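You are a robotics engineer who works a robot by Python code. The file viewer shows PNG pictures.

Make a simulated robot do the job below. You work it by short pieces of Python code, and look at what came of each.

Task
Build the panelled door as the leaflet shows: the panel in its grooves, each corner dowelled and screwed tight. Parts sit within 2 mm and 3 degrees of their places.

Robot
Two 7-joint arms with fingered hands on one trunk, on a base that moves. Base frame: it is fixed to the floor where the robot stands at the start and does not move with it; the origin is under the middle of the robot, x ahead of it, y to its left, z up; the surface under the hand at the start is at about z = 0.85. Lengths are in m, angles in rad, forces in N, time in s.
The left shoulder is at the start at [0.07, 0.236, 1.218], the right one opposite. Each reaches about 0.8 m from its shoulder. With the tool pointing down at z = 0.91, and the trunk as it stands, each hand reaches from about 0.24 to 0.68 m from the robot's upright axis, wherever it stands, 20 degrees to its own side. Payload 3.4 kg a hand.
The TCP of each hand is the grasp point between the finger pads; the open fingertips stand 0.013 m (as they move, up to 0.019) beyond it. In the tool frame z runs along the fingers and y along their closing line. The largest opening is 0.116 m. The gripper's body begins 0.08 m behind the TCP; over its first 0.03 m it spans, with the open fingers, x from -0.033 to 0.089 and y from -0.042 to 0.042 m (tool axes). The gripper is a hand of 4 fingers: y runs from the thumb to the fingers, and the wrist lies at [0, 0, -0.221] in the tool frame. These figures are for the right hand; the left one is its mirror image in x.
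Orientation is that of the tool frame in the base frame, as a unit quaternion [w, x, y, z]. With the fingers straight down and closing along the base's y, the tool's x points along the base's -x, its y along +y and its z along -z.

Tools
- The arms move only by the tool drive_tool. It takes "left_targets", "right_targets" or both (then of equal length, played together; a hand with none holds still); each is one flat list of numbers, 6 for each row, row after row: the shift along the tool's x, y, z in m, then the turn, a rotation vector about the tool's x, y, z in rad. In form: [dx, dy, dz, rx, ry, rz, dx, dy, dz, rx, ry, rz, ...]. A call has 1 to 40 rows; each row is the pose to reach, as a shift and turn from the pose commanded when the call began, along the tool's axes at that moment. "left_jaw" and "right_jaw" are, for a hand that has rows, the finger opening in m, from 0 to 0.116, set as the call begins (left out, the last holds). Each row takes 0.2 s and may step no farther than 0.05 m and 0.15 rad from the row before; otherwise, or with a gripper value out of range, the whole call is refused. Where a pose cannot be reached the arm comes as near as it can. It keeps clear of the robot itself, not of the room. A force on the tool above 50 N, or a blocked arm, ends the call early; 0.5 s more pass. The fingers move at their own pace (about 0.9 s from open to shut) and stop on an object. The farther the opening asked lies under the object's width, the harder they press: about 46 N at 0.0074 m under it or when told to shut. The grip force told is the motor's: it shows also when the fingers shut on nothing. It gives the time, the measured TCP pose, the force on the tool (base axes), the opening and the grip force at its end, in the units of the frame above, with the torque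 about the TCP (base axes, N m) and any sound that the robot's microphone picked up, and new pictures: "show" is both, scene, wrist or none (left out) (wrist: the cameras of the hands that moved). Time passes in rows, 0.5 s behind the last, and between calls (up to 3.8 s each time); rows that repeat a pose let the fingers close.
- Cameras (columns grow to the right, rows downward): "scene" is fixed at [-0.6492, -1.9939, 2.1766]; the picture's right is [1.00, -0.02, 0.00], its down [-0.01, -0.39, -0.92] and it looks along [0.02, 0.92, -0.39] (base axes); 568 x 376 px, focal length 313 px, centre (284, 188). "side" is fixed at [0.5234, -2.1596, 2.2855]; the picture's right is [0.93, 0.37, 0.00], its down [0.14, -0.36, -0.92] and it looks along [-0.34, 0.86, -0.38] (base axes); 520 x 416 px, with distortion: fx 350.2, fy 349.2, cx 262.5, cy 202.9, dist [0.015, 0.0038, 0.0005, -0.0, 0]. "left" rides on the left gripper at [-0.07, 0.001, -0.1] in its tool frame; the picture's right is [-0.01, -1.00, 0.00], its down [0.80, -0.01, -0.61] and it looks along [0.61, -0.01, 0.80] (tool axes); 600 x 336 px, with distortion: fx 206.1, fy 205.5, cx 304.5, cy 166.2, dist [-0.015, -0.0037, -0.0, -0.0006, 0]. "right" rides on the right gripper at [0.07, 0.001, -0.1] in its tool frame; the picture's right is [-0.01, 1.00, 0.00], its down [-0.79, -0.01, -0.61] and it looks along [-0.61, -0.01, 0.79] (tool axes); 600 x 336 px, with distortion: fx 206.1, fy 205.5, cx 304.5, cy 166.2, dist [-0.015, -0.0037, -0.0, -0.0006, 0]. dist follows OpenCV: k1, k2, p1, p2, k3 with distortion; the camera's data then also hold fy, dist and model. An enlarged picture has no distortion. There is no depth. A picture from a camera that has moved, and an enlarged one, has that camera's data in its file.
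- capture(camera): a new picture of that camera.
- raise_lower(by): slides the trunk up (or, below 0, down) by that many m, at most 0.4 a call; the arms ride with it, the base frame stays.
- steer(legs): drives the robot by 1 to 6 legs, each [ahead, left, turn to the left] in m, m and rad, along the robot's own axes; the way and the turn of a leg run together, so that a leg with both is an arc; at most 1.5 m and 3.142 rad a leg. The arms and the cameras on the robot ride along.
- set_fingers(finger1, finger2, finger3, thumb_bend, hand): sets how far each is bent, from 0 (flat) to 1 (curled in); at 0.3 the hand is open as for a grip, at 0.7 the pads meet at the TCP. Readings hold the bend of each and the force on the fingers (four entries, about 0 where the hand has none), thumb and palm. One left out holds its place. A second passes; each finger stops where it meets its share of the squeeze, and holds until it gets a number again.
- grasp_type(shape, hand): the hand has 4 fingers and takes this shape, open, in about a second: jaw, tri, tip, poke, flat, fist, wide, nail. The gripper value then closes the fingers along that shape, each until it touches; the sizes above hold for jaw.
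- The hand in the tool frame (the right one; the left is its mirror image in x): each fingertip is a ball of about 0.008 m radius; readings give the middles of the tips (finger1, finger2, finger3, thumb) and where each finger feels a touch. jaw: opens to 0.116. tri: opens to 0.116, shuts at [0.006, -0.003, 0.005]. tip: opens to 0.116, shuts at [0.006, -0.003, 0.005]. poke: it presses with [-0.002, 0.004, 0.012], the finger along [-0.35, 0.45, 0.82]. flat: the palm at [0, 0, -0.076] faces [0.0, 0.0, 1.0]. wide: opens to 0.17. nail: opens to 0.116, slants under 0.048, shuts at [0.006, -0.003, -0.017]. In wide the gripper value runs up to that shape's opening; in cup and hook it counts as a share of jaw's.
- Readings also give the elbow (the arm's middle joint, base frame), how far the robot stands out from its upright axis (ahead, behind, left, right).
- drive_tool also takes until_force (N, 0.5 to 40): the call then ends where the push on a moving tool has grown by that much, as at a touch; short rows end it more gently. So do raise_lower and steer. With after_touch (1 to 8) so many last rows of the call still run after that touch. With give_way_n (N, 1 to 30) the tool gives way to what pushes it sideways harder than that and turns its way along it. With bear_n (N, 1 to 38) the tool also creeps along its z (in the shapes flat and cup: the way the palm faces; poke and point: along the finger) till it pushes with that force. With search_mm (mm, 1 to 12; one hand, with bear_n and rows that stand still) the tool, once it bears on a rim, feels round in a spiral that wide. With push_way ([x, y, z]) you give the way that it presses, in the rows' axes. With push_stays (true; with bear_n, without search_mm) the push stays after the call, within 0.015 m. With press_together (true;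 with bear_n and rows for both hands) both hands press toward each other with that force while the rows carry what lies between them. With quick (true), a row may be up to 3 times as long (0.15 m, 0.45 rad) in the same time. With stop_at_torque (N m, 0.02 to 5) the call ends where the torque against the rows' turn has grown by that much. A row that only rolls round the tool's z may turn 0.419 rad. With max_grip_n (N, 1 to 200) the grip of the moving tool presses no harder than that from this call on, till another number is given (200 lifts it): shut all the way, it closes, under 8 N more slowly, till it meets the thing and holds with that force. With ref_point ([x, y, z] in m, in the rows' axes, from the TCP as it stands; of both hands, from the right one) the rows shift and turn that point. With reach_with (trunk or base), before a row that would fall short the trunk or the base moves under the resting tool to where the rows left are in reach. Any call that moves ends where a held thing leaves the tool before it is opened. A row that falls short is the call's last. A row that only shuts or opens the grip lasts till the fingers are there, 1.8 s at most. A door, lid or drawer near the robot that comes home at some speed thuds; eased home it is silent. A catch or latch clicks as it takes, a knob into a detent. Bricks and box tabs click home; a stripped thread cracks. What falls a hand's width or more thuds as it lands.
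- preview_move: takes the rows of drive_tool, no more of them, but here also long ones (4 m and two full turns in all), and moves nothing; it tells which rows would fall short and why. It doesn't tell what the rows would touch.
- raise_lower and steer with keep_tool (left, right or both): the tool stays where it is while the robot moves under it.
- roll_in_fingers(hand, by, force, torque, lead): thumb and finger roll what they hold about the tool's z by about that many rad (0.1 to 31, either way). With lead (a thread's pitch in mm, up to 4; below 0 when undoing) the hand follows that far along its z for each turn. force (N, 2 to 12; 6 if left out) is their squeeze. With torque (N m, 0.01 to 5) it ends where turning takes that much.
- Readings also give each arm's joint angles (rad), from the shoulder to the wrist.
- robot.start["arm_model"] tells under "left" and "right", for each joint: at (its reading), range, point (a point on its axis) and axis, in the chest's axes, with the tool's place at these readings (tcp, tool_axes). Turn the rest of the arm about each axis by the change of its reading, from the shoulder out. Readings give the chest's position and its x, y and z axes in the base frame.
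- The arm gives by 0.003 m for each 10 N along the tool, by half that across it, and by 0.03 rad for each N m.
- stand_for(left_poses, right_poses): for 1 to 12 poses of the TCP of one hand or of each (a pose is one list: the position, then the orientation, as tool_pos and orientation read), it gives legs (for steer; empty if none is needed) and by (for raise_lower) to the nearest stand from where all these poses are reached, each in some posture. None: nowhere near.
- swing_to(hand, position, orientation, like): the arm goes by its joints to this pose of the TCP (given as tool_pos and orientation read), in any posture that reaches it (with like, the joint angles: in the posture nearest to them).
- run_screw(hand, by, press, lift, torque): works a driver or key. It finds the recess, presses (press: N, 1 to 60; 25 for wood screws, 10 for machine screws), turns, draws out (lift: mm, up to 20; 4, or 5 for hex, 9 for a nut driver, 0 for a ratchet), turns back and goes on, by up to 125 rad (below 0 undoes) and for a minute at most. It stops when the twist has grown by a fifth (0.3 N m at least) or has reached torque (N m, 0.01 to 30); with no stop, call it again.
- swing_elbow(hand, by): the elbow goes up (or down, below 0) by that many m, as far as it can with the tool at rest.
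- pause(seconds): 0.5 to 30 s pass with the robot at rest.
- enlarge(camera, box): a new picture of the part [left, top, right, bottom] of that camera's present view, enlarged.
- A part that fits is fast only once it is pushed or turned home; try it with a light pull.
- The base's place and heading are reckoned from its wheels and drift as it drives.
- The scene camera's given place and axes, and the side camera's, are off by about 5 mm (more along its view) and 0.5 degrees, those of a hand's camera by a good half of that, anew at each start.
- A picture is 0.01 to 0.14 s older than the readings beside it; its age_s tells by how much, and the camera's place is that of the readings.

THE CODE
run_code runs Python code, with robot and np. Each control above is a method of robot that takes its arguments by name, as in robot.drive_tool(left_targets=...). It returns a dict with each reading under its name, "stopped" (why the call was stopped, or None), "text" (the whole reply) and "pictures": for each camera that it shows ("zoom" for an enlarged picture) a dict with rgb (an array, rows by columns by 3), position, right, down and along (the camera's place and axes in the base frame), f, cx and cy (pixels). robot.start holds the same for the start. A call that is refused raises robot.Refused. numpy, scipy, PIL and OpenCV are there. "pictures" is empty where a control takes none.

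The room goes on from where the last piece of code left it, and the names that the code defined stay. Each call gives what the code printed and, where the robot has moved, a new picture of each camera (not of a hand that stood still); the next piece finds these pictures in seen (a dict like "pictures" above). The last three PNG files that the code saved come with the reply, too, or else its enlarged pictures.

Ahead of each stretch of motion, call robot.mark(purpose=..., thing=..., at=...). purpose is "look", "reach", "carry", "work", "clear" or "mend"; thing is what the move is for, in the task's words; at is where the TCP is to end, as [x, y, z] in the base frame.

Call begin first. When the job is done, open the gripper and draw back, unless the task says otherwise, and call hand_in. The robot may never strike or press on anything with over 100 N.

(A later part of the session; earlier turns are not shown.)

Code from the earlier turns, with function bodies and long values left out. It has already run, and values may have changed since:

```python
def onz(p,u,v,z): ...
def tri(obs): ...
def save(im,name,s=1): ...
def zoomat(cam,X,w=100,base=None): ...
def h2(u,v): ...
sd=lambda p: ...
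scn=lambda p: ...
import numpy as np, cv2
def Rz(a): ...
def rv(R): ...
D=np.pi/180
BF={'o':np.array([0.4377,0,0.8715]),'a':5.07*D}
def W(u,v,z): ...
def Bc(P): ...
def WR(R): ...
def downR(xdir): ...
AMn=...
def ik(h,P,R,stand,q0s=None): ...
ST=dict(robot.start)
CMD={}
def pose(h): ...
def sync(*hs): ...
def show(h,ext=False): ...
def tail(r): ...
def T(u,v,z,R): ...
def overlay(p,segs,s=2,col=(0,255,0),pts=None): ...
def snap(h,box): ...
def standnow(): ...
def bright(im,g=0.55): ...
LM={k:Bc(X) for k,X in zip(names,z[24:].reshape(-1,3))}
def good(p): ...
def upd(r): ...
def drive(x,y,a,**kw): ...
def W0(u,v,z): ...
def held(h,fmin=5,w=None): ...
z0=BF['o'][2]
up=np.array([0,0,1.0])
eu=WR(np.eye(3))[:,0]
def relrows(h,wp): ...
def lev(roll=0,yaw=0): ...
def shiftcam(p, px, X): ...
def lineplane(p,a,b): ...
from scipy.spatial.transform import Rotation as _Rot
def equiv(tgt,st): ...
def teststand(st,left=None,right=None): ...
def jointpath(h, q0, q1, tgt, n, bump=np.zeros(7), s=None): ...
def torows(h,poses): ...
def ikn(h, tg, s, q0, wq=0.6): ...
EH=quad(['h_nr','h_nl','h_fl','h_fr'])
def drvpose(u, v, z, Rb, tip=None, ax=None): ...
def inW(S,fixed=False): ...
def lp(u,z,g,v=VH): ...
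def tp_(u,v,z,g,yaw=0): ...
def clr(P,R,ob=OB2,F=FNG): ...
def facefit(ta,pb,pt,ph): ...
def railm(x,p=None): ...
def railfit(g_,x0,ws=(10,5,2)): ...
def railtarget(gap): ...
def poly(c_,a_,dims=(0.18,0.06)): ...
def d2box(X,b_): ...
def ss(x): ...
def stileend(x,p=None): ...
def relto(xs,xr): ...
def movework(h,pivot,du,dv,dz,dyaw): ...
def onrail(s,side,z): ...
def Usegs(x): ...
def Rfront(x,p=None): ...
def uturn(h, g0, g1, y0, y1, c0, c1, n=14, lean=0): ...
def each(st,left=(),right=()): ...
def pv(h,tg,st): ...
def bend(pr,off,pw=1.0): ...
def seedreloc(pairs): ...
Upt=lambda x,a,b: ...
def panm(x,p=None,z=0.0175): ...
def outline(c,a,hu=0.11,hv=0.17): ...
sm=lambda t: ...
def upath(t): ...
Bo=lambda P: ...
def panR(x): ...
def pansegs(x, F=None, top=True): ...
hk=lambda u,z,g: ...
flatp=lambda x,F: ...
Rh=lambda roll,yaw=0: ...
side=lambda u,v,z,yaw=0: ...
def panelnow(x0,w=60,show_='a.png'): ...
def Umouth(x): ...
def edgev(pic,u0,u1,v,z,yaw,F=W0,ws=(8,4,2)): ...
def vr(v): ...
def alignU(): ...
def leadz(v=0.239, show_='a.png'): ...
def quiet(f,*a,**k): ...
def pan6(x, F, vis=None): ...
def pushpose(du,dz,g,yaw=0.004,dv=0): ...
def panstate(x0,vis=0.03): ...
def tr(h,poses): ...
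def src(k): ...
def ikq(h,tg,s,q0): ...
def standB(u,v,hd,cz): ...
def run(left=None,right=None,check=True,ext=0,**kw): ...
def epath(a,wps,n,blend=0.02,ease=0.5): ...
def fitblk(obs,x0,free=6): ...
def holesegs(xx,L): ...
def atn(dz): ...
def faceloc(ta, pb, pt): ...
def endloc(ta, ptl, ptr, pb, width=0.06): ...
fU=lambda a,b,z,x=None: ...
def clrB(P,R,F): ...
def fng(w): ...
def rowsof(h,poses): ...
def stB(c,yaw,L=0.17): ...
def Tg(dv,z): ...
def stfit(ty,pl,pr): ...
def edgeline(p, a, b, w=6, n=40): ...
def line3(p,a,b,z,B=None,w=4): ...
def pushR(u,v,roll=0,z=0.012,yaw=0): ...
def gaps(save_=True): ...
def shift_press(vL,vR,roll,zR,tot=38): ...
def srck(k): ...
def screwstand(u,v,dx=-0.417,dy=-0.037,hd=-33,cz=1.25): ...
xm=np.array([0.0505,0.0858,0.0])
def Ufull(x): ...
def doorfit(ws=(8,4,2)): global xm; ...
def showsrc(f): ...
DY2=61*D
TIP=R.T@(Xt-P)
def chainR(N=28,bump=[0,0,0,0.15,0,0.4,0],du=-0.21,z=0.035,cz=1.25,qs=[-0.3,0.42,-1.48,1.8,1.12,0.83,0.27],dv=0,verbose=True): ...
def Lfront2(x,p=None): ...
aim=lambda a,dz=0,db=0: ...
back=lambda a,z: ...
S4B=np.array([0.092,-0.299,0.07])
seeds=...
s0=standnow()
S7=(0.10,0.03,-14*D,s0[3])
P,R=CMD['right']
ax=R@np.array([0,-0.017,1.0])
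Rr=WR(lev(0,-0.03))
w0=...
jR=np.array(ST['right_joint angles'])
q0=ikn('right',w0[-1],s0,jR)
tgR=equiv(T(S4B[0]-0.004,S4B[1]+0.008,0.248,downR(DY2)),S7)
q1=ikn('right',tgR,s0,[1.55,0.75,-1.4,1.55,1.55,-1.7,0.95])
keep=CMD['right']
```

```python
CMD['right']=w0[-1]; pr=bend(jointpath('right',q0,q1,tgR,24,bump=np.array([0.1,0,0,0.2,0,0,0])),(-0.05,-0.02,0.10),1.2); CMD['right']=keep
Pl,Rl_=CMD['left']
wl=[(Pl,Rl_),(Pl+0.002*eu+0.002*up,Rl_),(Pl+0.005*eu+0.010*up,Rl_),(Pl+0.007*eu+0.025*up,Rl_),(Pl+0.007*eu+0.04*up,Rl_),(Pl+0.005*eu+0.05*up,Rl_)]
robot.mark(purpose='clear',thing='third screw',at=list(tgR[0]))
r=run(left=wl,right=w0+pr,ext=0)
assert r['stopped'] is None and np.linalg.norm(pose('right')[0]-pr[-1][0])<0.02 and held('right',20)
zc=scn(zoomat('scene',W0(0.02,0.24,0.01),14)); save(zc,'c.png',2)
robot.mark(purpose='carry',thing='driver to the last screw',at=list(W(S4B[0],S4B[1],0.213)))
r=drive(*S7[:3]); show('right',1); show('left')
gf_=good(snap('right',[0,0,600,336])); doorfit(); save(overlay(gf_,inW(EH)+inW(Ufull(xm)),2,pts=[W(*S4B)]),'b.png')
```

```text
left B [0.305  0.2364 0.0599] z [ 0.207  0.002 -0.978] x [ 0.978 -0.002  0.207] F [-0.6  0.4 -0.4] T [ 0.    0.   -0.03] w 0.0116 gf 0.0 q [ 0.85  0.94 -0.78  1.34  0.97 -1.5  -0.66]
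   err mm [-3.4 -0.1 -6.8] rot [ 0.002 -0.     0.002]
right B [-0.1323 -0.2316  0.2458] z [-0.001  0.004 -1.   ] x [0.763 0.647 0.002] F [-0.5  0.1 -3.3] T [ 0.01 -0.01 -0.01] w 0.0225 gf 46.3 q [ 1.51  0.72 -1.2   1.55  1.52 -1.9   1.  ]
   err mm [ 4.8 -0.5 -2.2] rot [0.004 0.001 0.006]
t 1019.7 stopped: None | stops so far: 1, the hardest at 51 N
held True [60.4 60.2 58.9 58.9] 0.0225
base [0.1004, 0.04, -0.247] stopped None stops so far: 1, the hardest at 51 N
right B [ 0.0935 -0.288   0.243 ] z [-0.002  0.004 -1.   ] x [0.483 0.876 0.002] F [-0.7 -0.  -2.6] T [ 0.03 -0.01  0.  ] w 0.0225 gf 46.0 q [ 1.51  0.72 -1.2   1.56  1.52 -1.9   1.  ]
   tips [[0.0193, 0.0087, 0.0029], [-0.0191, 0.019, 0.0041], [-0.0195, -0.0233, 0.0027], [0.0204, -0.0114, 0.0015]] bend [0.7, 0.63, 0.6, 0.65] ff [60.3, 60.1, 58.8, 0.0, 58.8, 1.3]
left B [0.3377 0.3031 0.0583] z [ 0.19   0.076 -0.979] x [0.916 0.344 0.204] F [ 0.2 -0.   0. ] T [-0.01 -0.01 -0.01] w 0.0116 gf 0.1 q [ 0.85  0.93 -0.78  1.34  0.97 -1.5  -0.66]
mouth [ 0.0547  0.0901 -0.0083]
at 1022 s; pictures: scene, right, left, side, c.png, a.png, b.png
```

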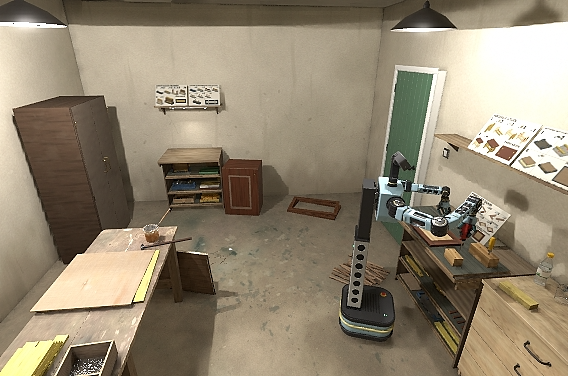

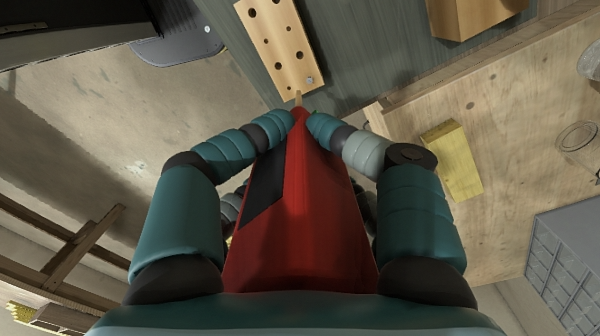

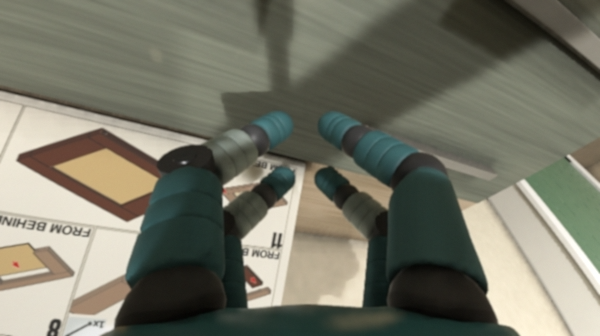

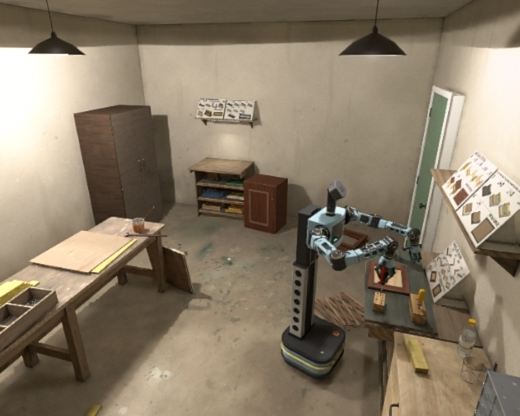

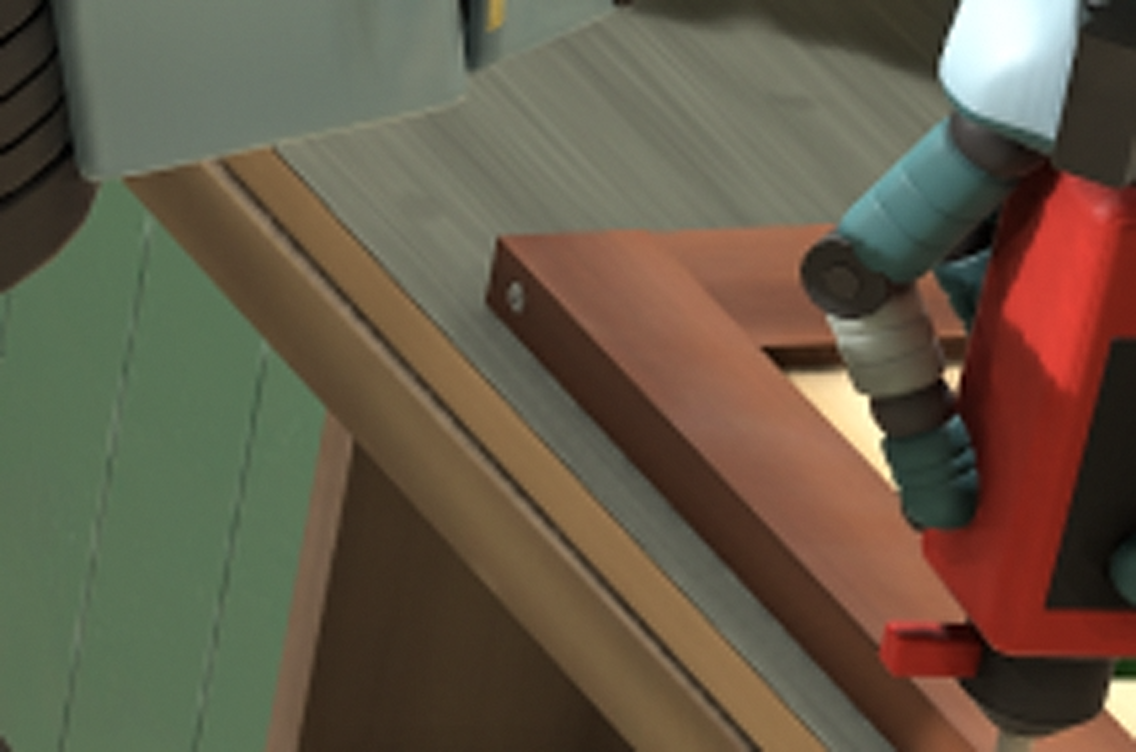

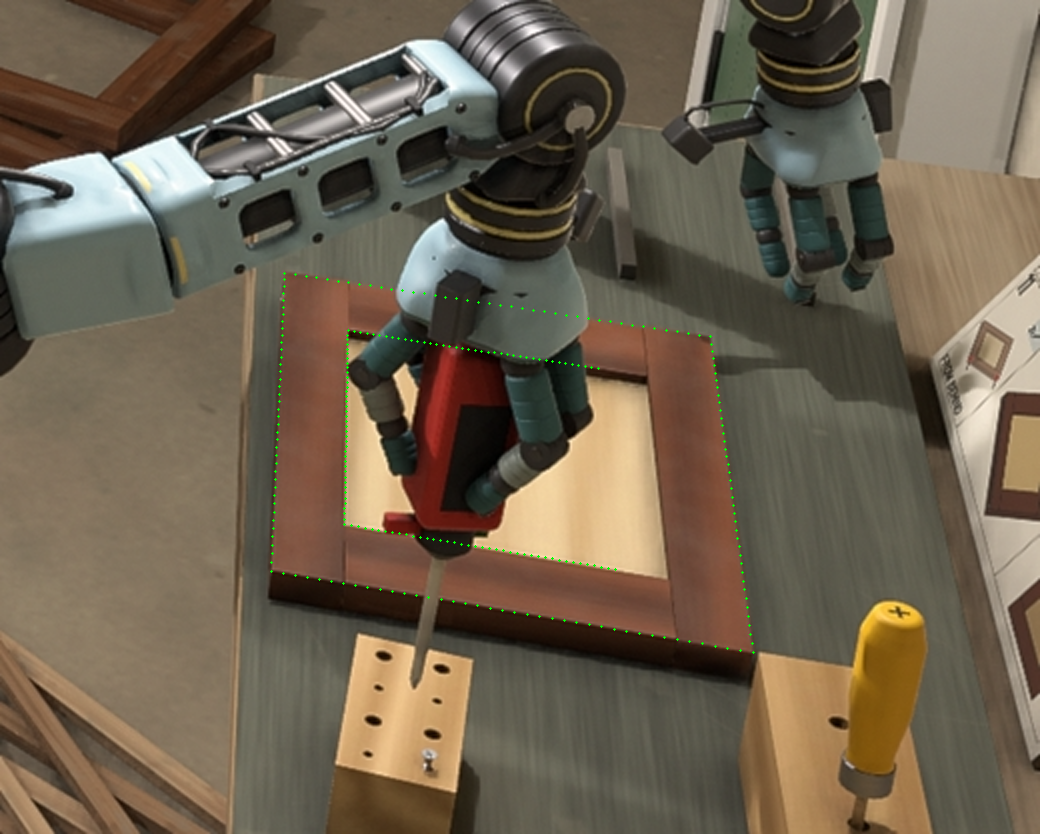

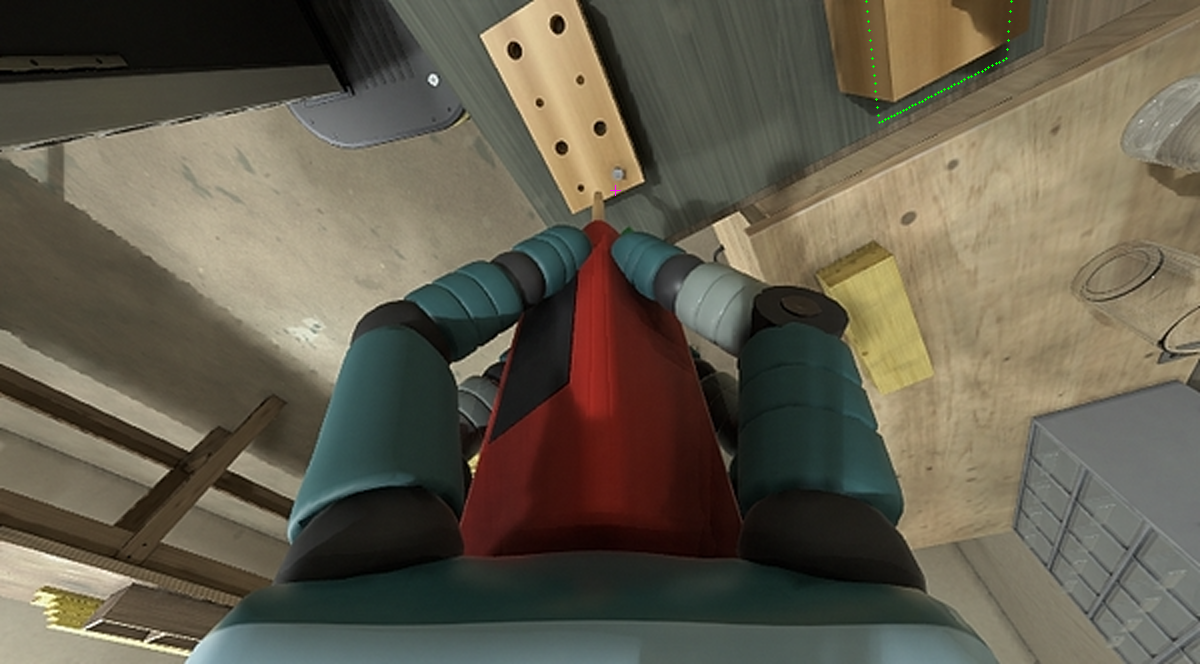

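```python
g1=good(snap('right',[400,0,540,70]))
x=seedreloc([(LM['h_nr'],onz(gf_,*h2(895,102),z0+0.07)),(S4B,onz(gf_,*h2(618,174),z0+0.07))])
b=snap('right',[280,68,340,108]); gb=good(b); save(bright(gb,0.9),'a.png',2)
zs=sd(zoomat('side',W0(0.088,-0.29,0.10),32)); save(zs,'b.png',2)
zc=scn(zoomat('scene',W0(0.088,-0.29,0.10),40)); save(zc,'c.png',2)
```

```text
seed [ 0.0091  0.0079 -0.0029] 0.0017
at 1022 s; pictures: a.png, b.png, c.png
```

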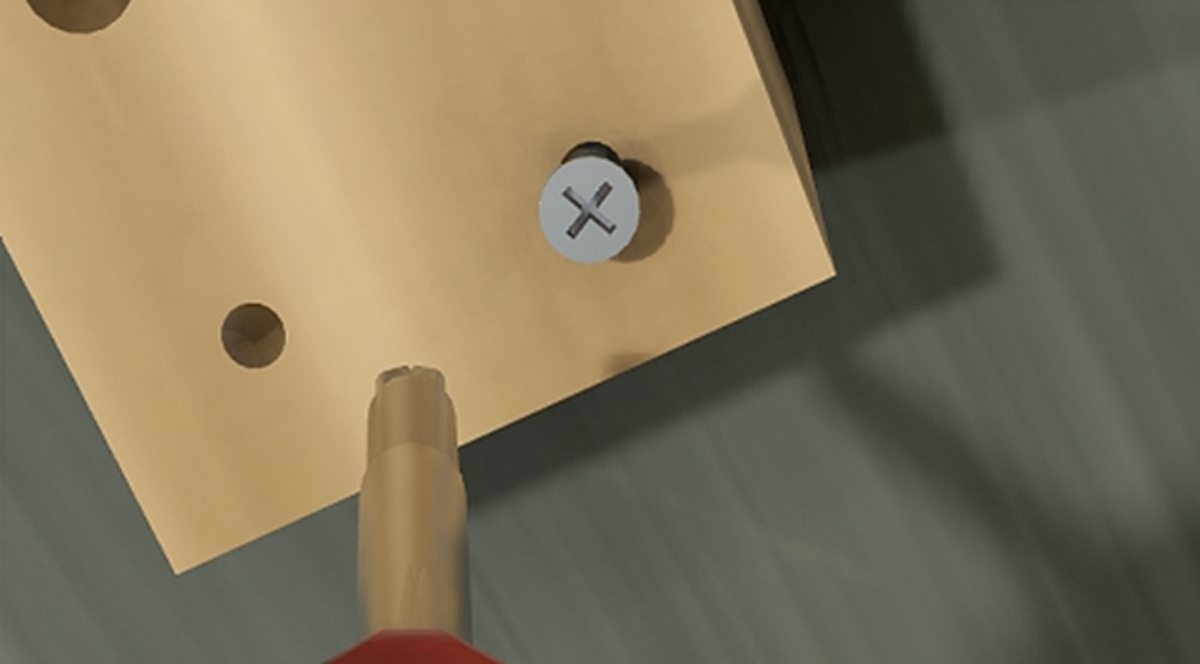

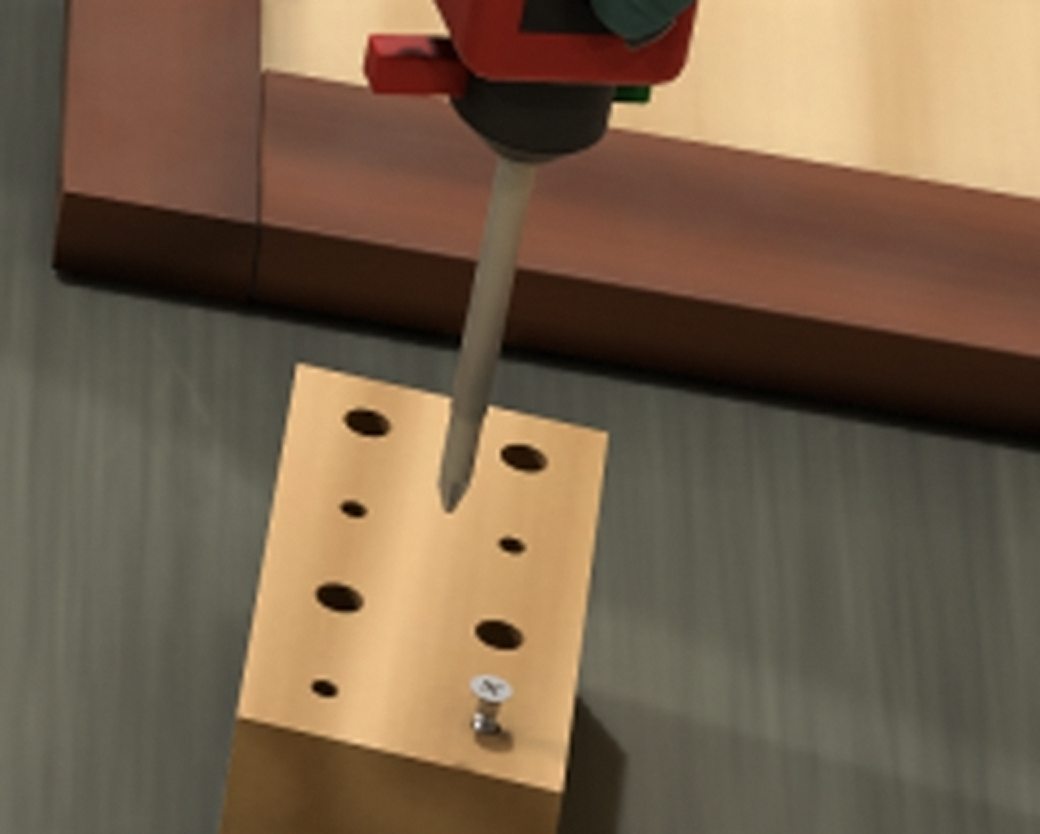

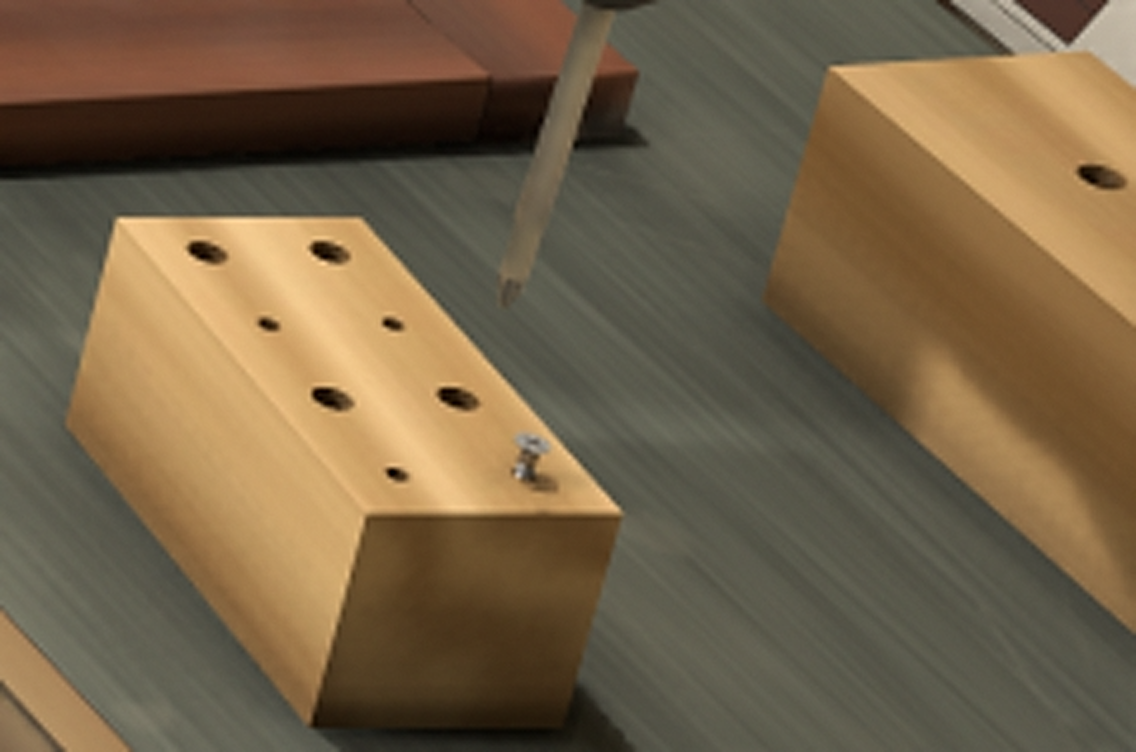

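```python
S=onz(gb,*h2(589,209),z0+0.070); print('screw',Bc(S))
zs2=shiftcam(zs,h2(491,688),S); zc2=shiftcam(zc,h2(532,443),S)
Xt,e=tri([(gb,*h2(410,374)),(zs2,*h2(449,512)),(zc2,*h2(506,306))]); print('tip',Bc(Xt),np.round(e,4))
P,R=pose('right'); TIP=R.T@(Xt-P); print('tip in tool',TIP)
n1,o1=lineplane(zs2,h2(517,165),h2(449,512)); n2,o2=lineplane(zc2,h2(597,12),h2(506,306))
n3,o3=lineplane(gb,h2(410,374),h2(416,625))
for N in ([n1,n2],[n1,n3],[n2,n3],[n1,n2,n3]):
    d=np.linalg.svd(np.array(N))[2][-1]; d=d*np.sign(-d[2]); print('bench',(d@Rz(BF['a'])).round(3),'tool',(R.T@d).round(3))
for a,b_ in (((565,188),(614,232)),((610,183),(570,236))):
    d=(onz(gb,*h2(*b_),z0+0.07)-onz(gb,*h2(*a),z0+0.07))@Rz(BF['a']); print('slot yaw',np.degrees(np.arctan2(d[1],d[0]))%90)
im=gb['rgb'][170:240,170:240]; save(im,'a.png',10)
save(zs['rgb'][215:270,200:255],'b.png',12); save(zc['rgb'][120:165,235:280],'c.png',14)
```

```text
screw [ 0.0989 -0.2906  0.07  ]
tip [ 0.087  -0.2859  0.1052] [0.0002 0.0004 0.0004]
tip in tool [-0.0017 -0.0063  0.1378]
bench [-0.03   0.009 -0.999] tool [-0.009 -0.028  1.   ]
bench [-0.029  0.023 -0.999] tool [ 0.004 -0.033  0.999]
bench [-0.048 -0.011 -0.999] tool [-0.035 -0.033  0.999]
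bench [-0.031  0.012 -0.999] tool [-0.007 -0.03   1.   ]
slot yaw 20.657137151760125
slot yaw 23.021942334980906
at 1022 s; pictures: a.png, b.png, c.png
```

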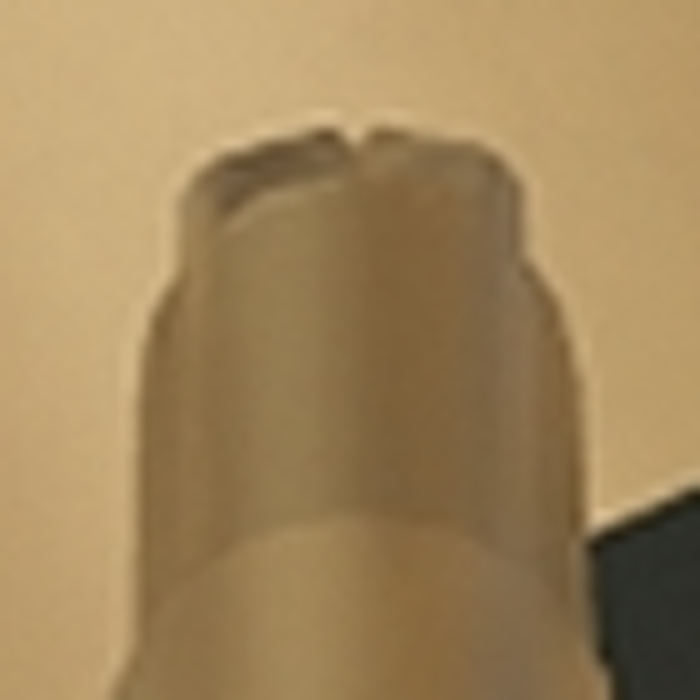

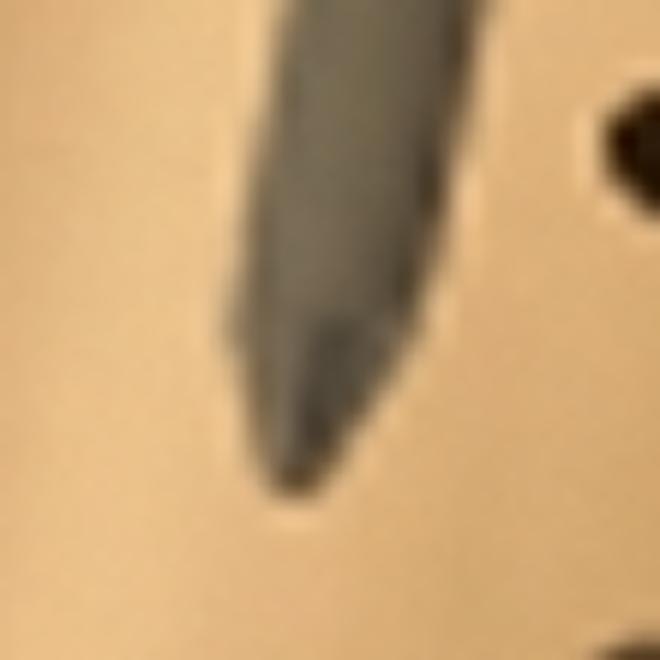

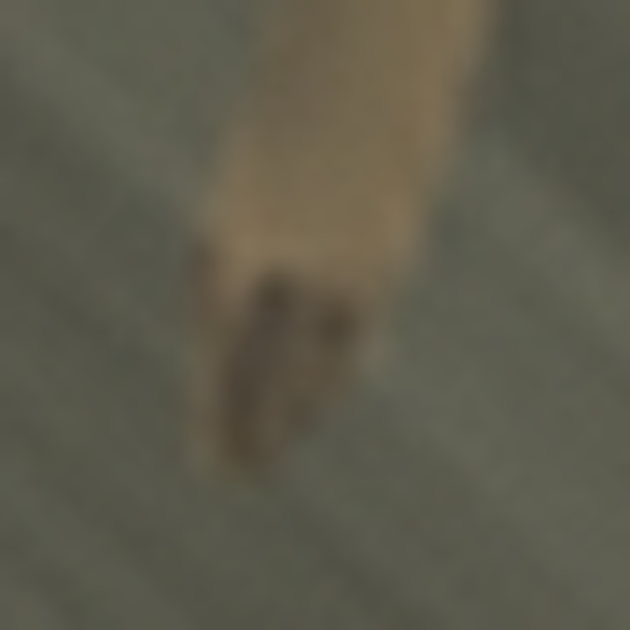

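```python
DAX=np.array([-0.002,-0.02,1.0]); DAX/=np.linalg.norm(DAX)
sync('right'); SB=Bc(S); P,R=pose('right'); t0=Bc(P+R@TIP)
wp=[]
for i in range(1,7):
    t=i/6; s=0.5*t+0.5*(3*t*t-2*t**3); sxy=min(1,s*1.25)
    wp.append(drvpose(t0[0]+(SB[0]-t0[0])*sxy,t0[1]+(SB[1]-t0[1])*sxy,t0[2]+(0.0755-t0[2])*s,downR((61+(25-61)*s)*D)))
torows('right',wp)
robot.mark(purpose='reach',thing='last screw',at=list(wp[-1][0]))
r=run(right=wp)
P,R=pose('right'); print('tip - screw',((P+R@TIP-S)@Rz(BF['a'])*1000).round(1))
b=snap('right',[275,75,325,105]); gb=good(b); save(overlay(gb,[],2,pts=[P+R@TIP,S]),'a.png')
zs=sd(zoomat('side',W0(0.092,-0.298,0.08),16)); save(zs,'b.png',2)
zc=scn(zoomat('scene',W0(0.092,-0.298,0.08),20)); save(zc,'c.png',2)
```

```text
right max step 0.007 0.128
right B [ 0.1    -0.2932  0.2154] z [ 0.011 -0.018 -1.   ] x [0.906 0.424 0.003] F [-0.1  0.4 -3.5] T [-0.   -0.03  0.03] w 0.0225 gf 46.4 q [ 1.52  0.74 -1.3   1.55  1.51 -1.8   1.61]
   err mm [-1.6 -0.1  2. ] rot [-0.001 -0.001  0.001]
t 1023.5 stopped: None | stops so far: 1, the hardest at 51 N
tip - screw [-1.5 -0.2  7.5]
at 1024 s; pictures: scene, right, side, a.png, b.png, c.png
```

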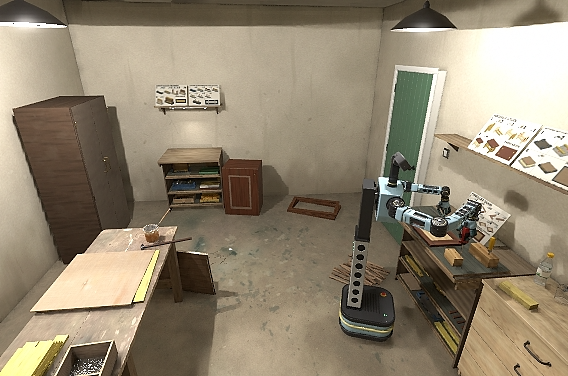

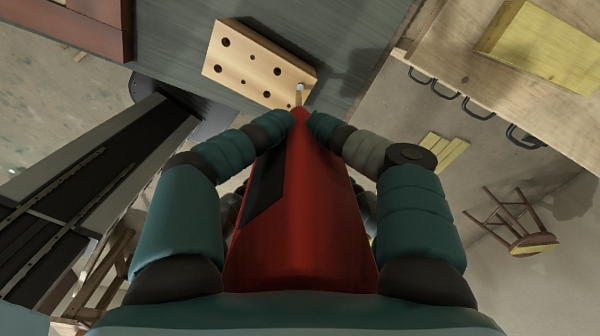

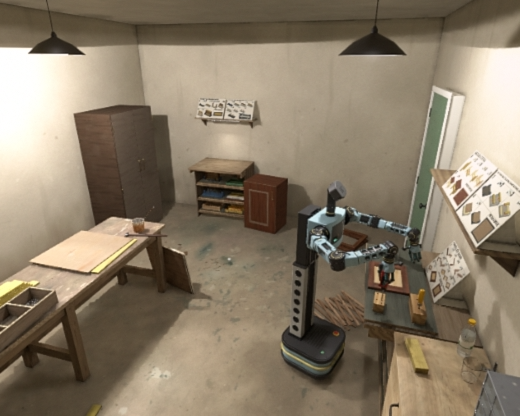

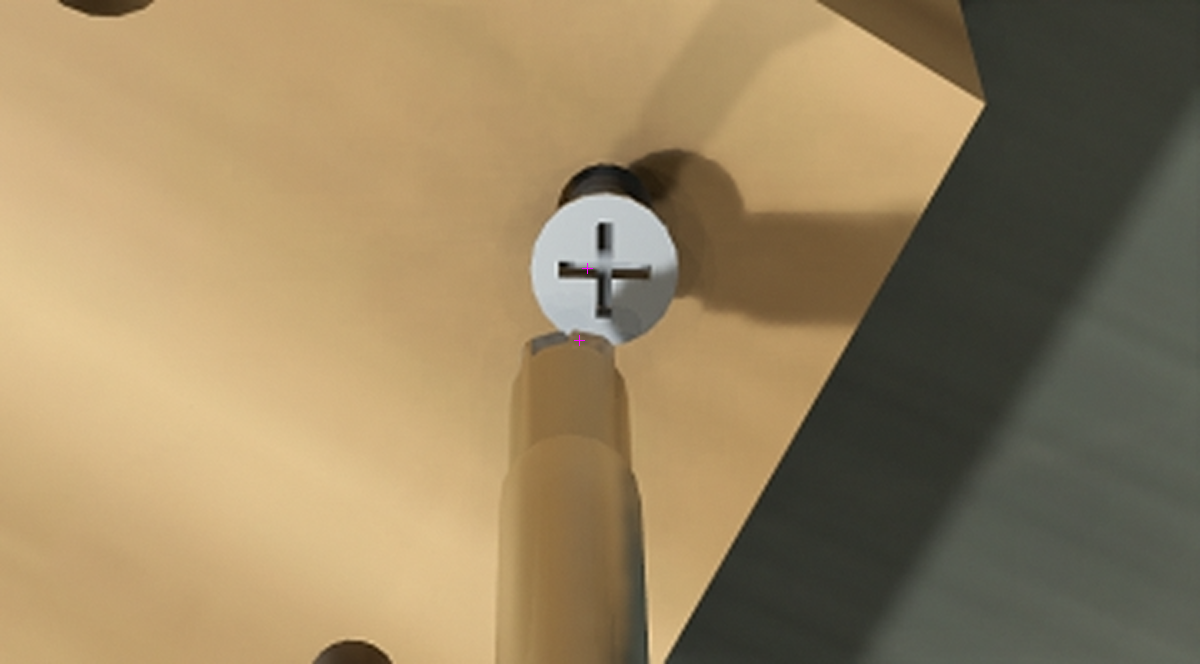

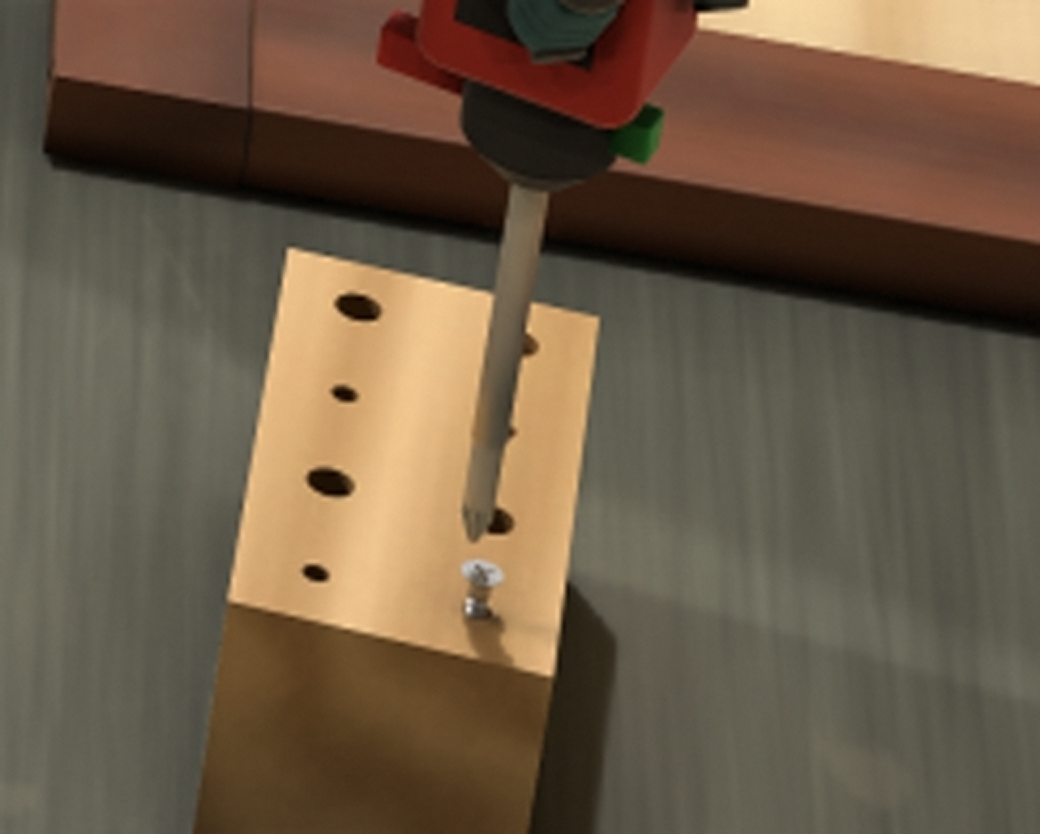

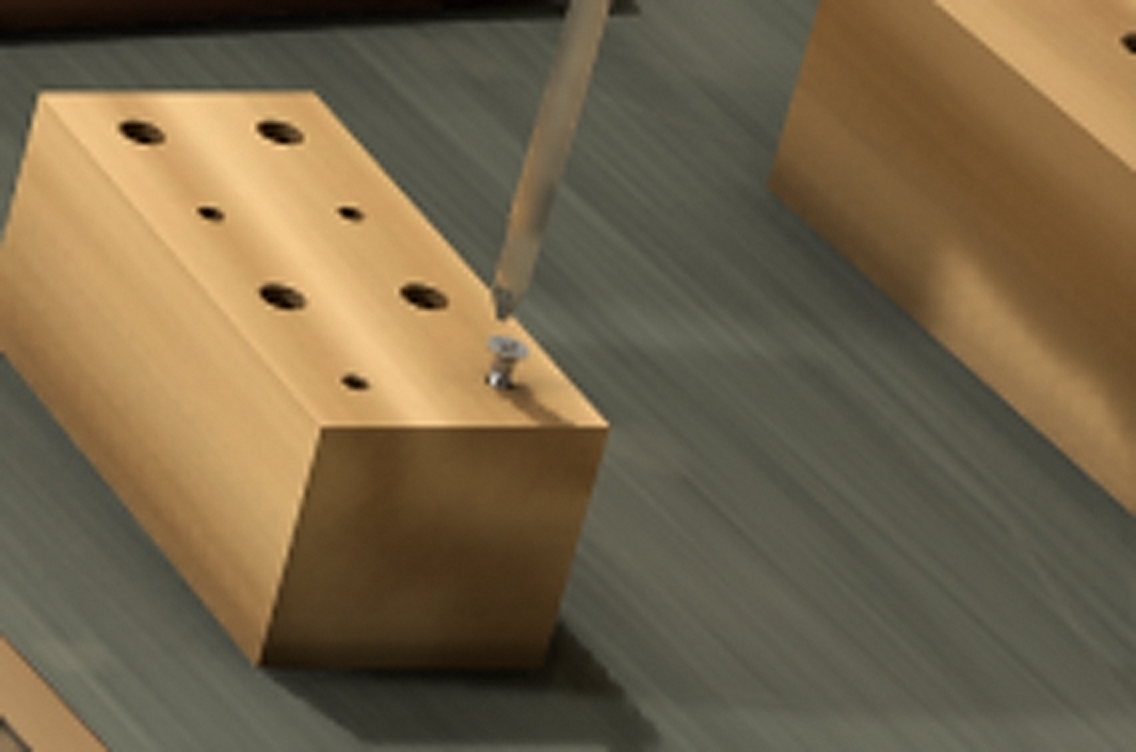

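```python
S=onz(gb,*h2(604,270),z0+0.070)
zs2=shiftcam(zs,h2(482,572),S); zc2=shiftcam(zc,h2(508,346),S)
Xt,e=tri([(gb,*h2(570,343)),(zs2,*h2(473,541)),(zc2,*h2(500,320))]); d=(Xt-S)@Rz(BF['a']); print('tip-screw',(d*1000).round(1),np.round(e,4), R.T@(Xt-P))
TIP=R.T@(Xt-P)
sync('right'); m=(-d[0],-d[1],0.005-d[2])
r=upd(robot.drive_tool(right_targets=relrows('right',[m]))); sync('right'); show('right')
P,R=pose('right'); print('tip - screw',((P+R@TIP-S)@Rz(BF['a'])*1000).round(1))
b=snap('right',[275,75,325,105]); gb=good(b); save(overlay(gb,[],2,pts=[P+R@TIP,S]),'a.png')
zs=sd(zoomat('side',W0(0.092,-0.298,0.08),16)); save(zs,'b.png',2)
zc=scn(zoomat('scene',W0(0.092,-0.298,0.08),20)); save(zc,'c.png',2)
```

```text
tip-screw [-2.5  0.9  6. ] [0.0001 0.0001 0.0001] [-0.0022 -0.0068  0.1393]
right B [ 0.102  -0.2923  0.2154] z [ 0.011 -0.018 -1.   ] x [0.906 0.424 0.003] F [-0.7  0.3 -3.1] T [ 0.02 -0.03 -0.01] w 0.0225 gf 46.4 q [ 1.52  0.73 -1.31  1.54  1.51 -1.8   1.61]
tip - screw [-0.5  1.8  6. ]
at 1024 s; pictures: scene, side, a.png, b.png, c.png
```

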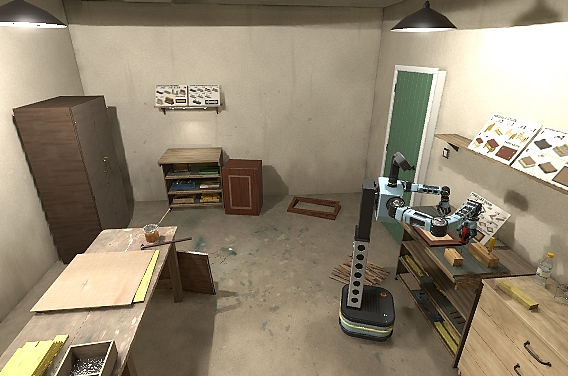

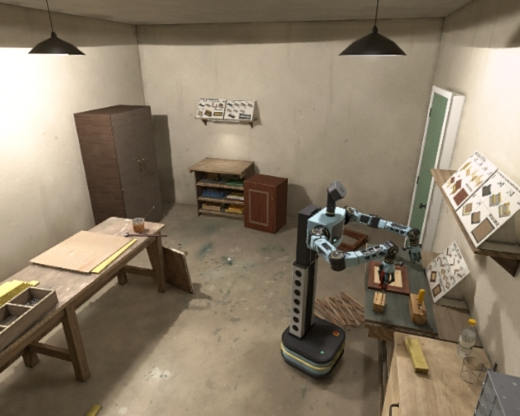

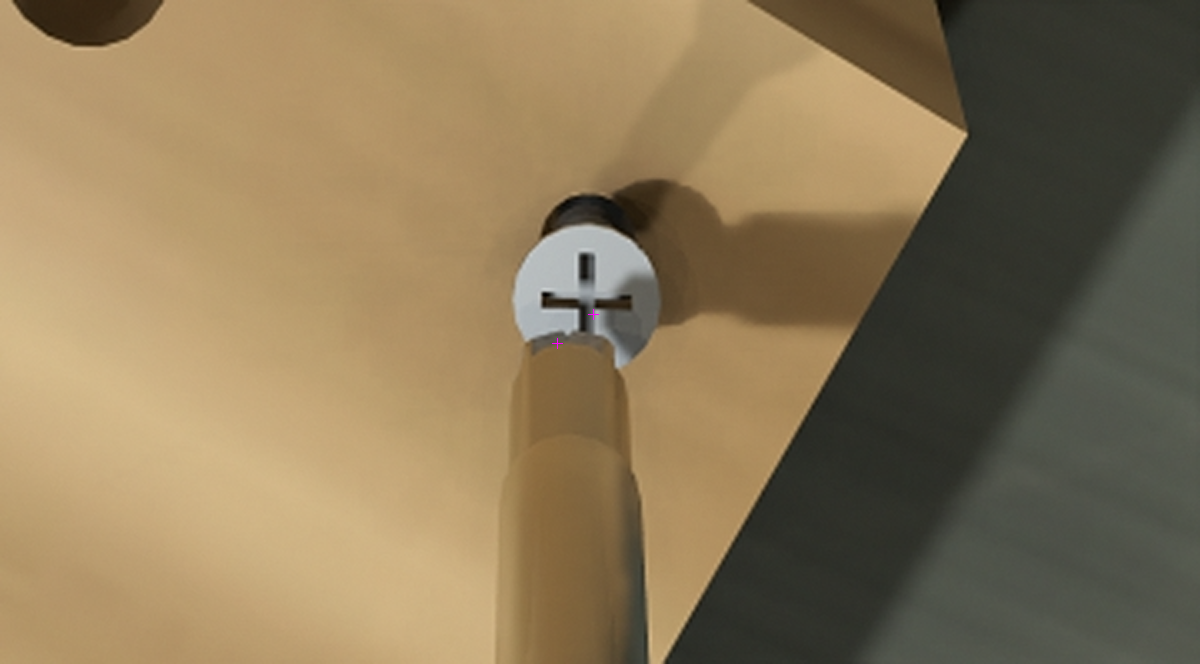

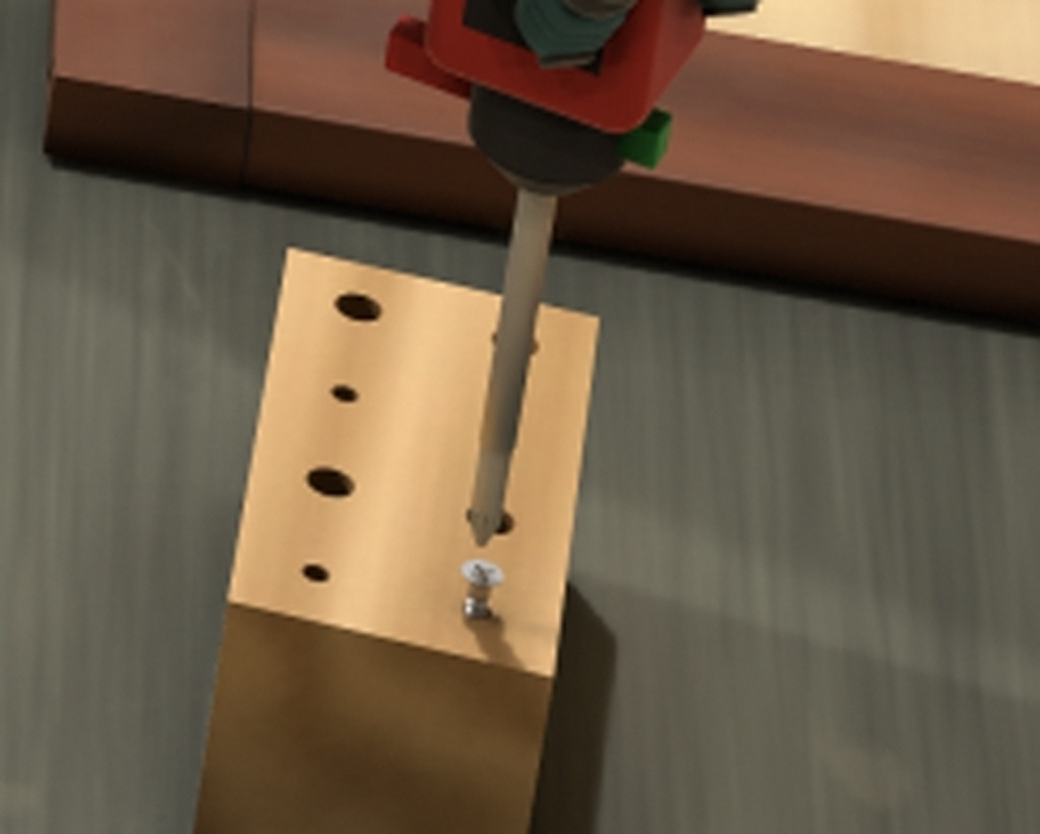

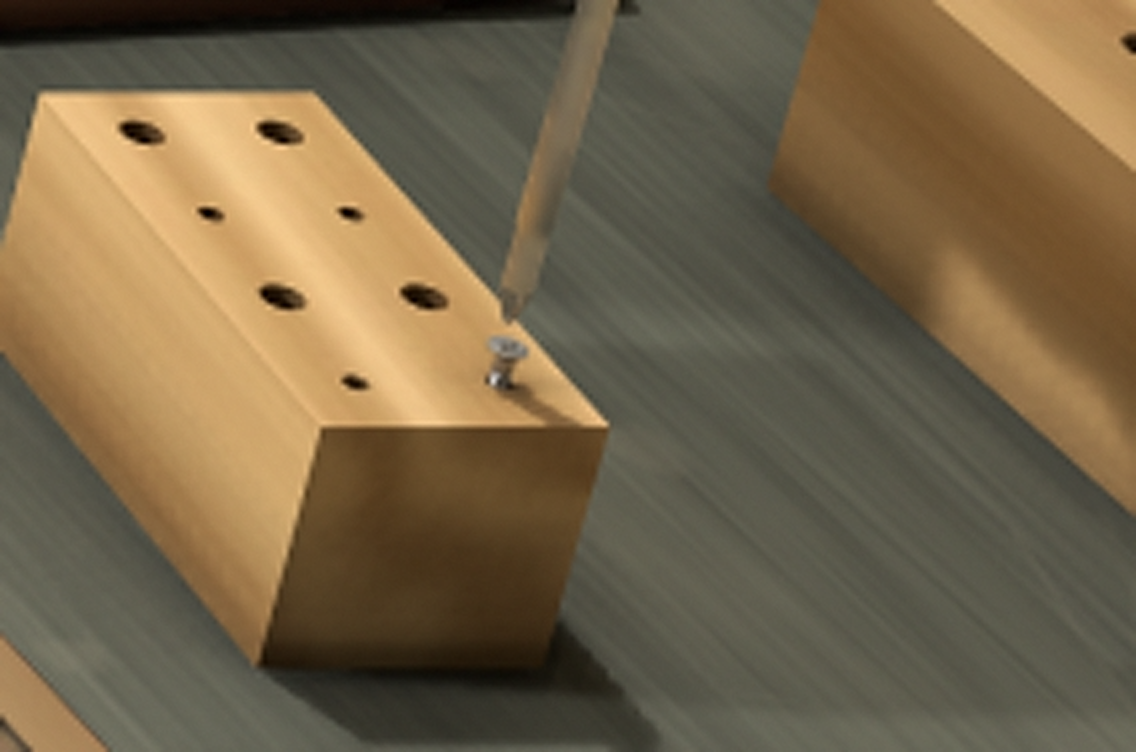

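```python
S=onz(gb,*h2(587,300),z0+0.070)
zs2=shiftcam(zs,h2(482,572),S); zc2=shiftcam(zc,h2(508,346),S)
Xt,e=tri([(gb,*h2(570,343)),(zs2,*h2(483,546)),(zc2,*h2(508,324))]); d=(Xt-S)@Rz(BF['a']); print('tip-screw',(d*1000).round(1),np.round(e,4), R.T@(Xt-P))
assert np.hypot(*d[:2])<0.0016
robot.mark(purpose='work',thing='pick up the last screw on the bit',at=list(pose('right')[0]+0.012*up))
r=upd(robot.run_screw(hand='right',by=6.3,press=6,lift=20)); sync('right'); show('right',1); print(tail(r))
P,R=pose('right'); print('tip - screw',((P+R@TIP-S)@Rz(BF['a'])*1000).round(1))
b=snap('right',[275,70,325,106]); gb=good(b); save(overlay(gb,[],2,pts=[P+R@TIP,S]),'a.png')
zs=sd(zoomat('side',W0(0.092,-0.298,0.08),20)); save(zs,'b.png',2)
zc=scn(zoomat('scene',W0(0.092,-0.298,0.08),24)); save(zc,'c.png',2)
```

```text
tip-screw [-0.7  0.6  5.3] [0.0002 0.0003 0.0002] [-0.0022 -0.0061  0.14  ]
right B [ 0.0962 -0.286   0.227 ] z [ 0.057  0.007 -0.998] x [-0.013  1.     0.006] F [ 0.8  0.5 -3.1] T [-0.01  0.01 -0.01] w 0.0225 gf 46.0 q [ 1.5   0.77 -1.24  1.62  1.51 -1.8   0.49]
   tips [[0.0193, 0.0087, 0.0029], [-0.0191, 0.019, 0.0041], [-0.0195, -0.0233, 0.0027], [0.0204, -0.0114, 0.0015]] bend [0.7, 0.63, 0.6, 0.65] ff [59.8, 59.9, 58.8, 0.0, 58.8, 1.2]
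stops so far: 1, the hardest at 51 N | turned: 0.0
tip - screw [-2.4  3.6 17.6]
at 1060 s; pictures: scene, right, side, a.png, b.png, c.png
```

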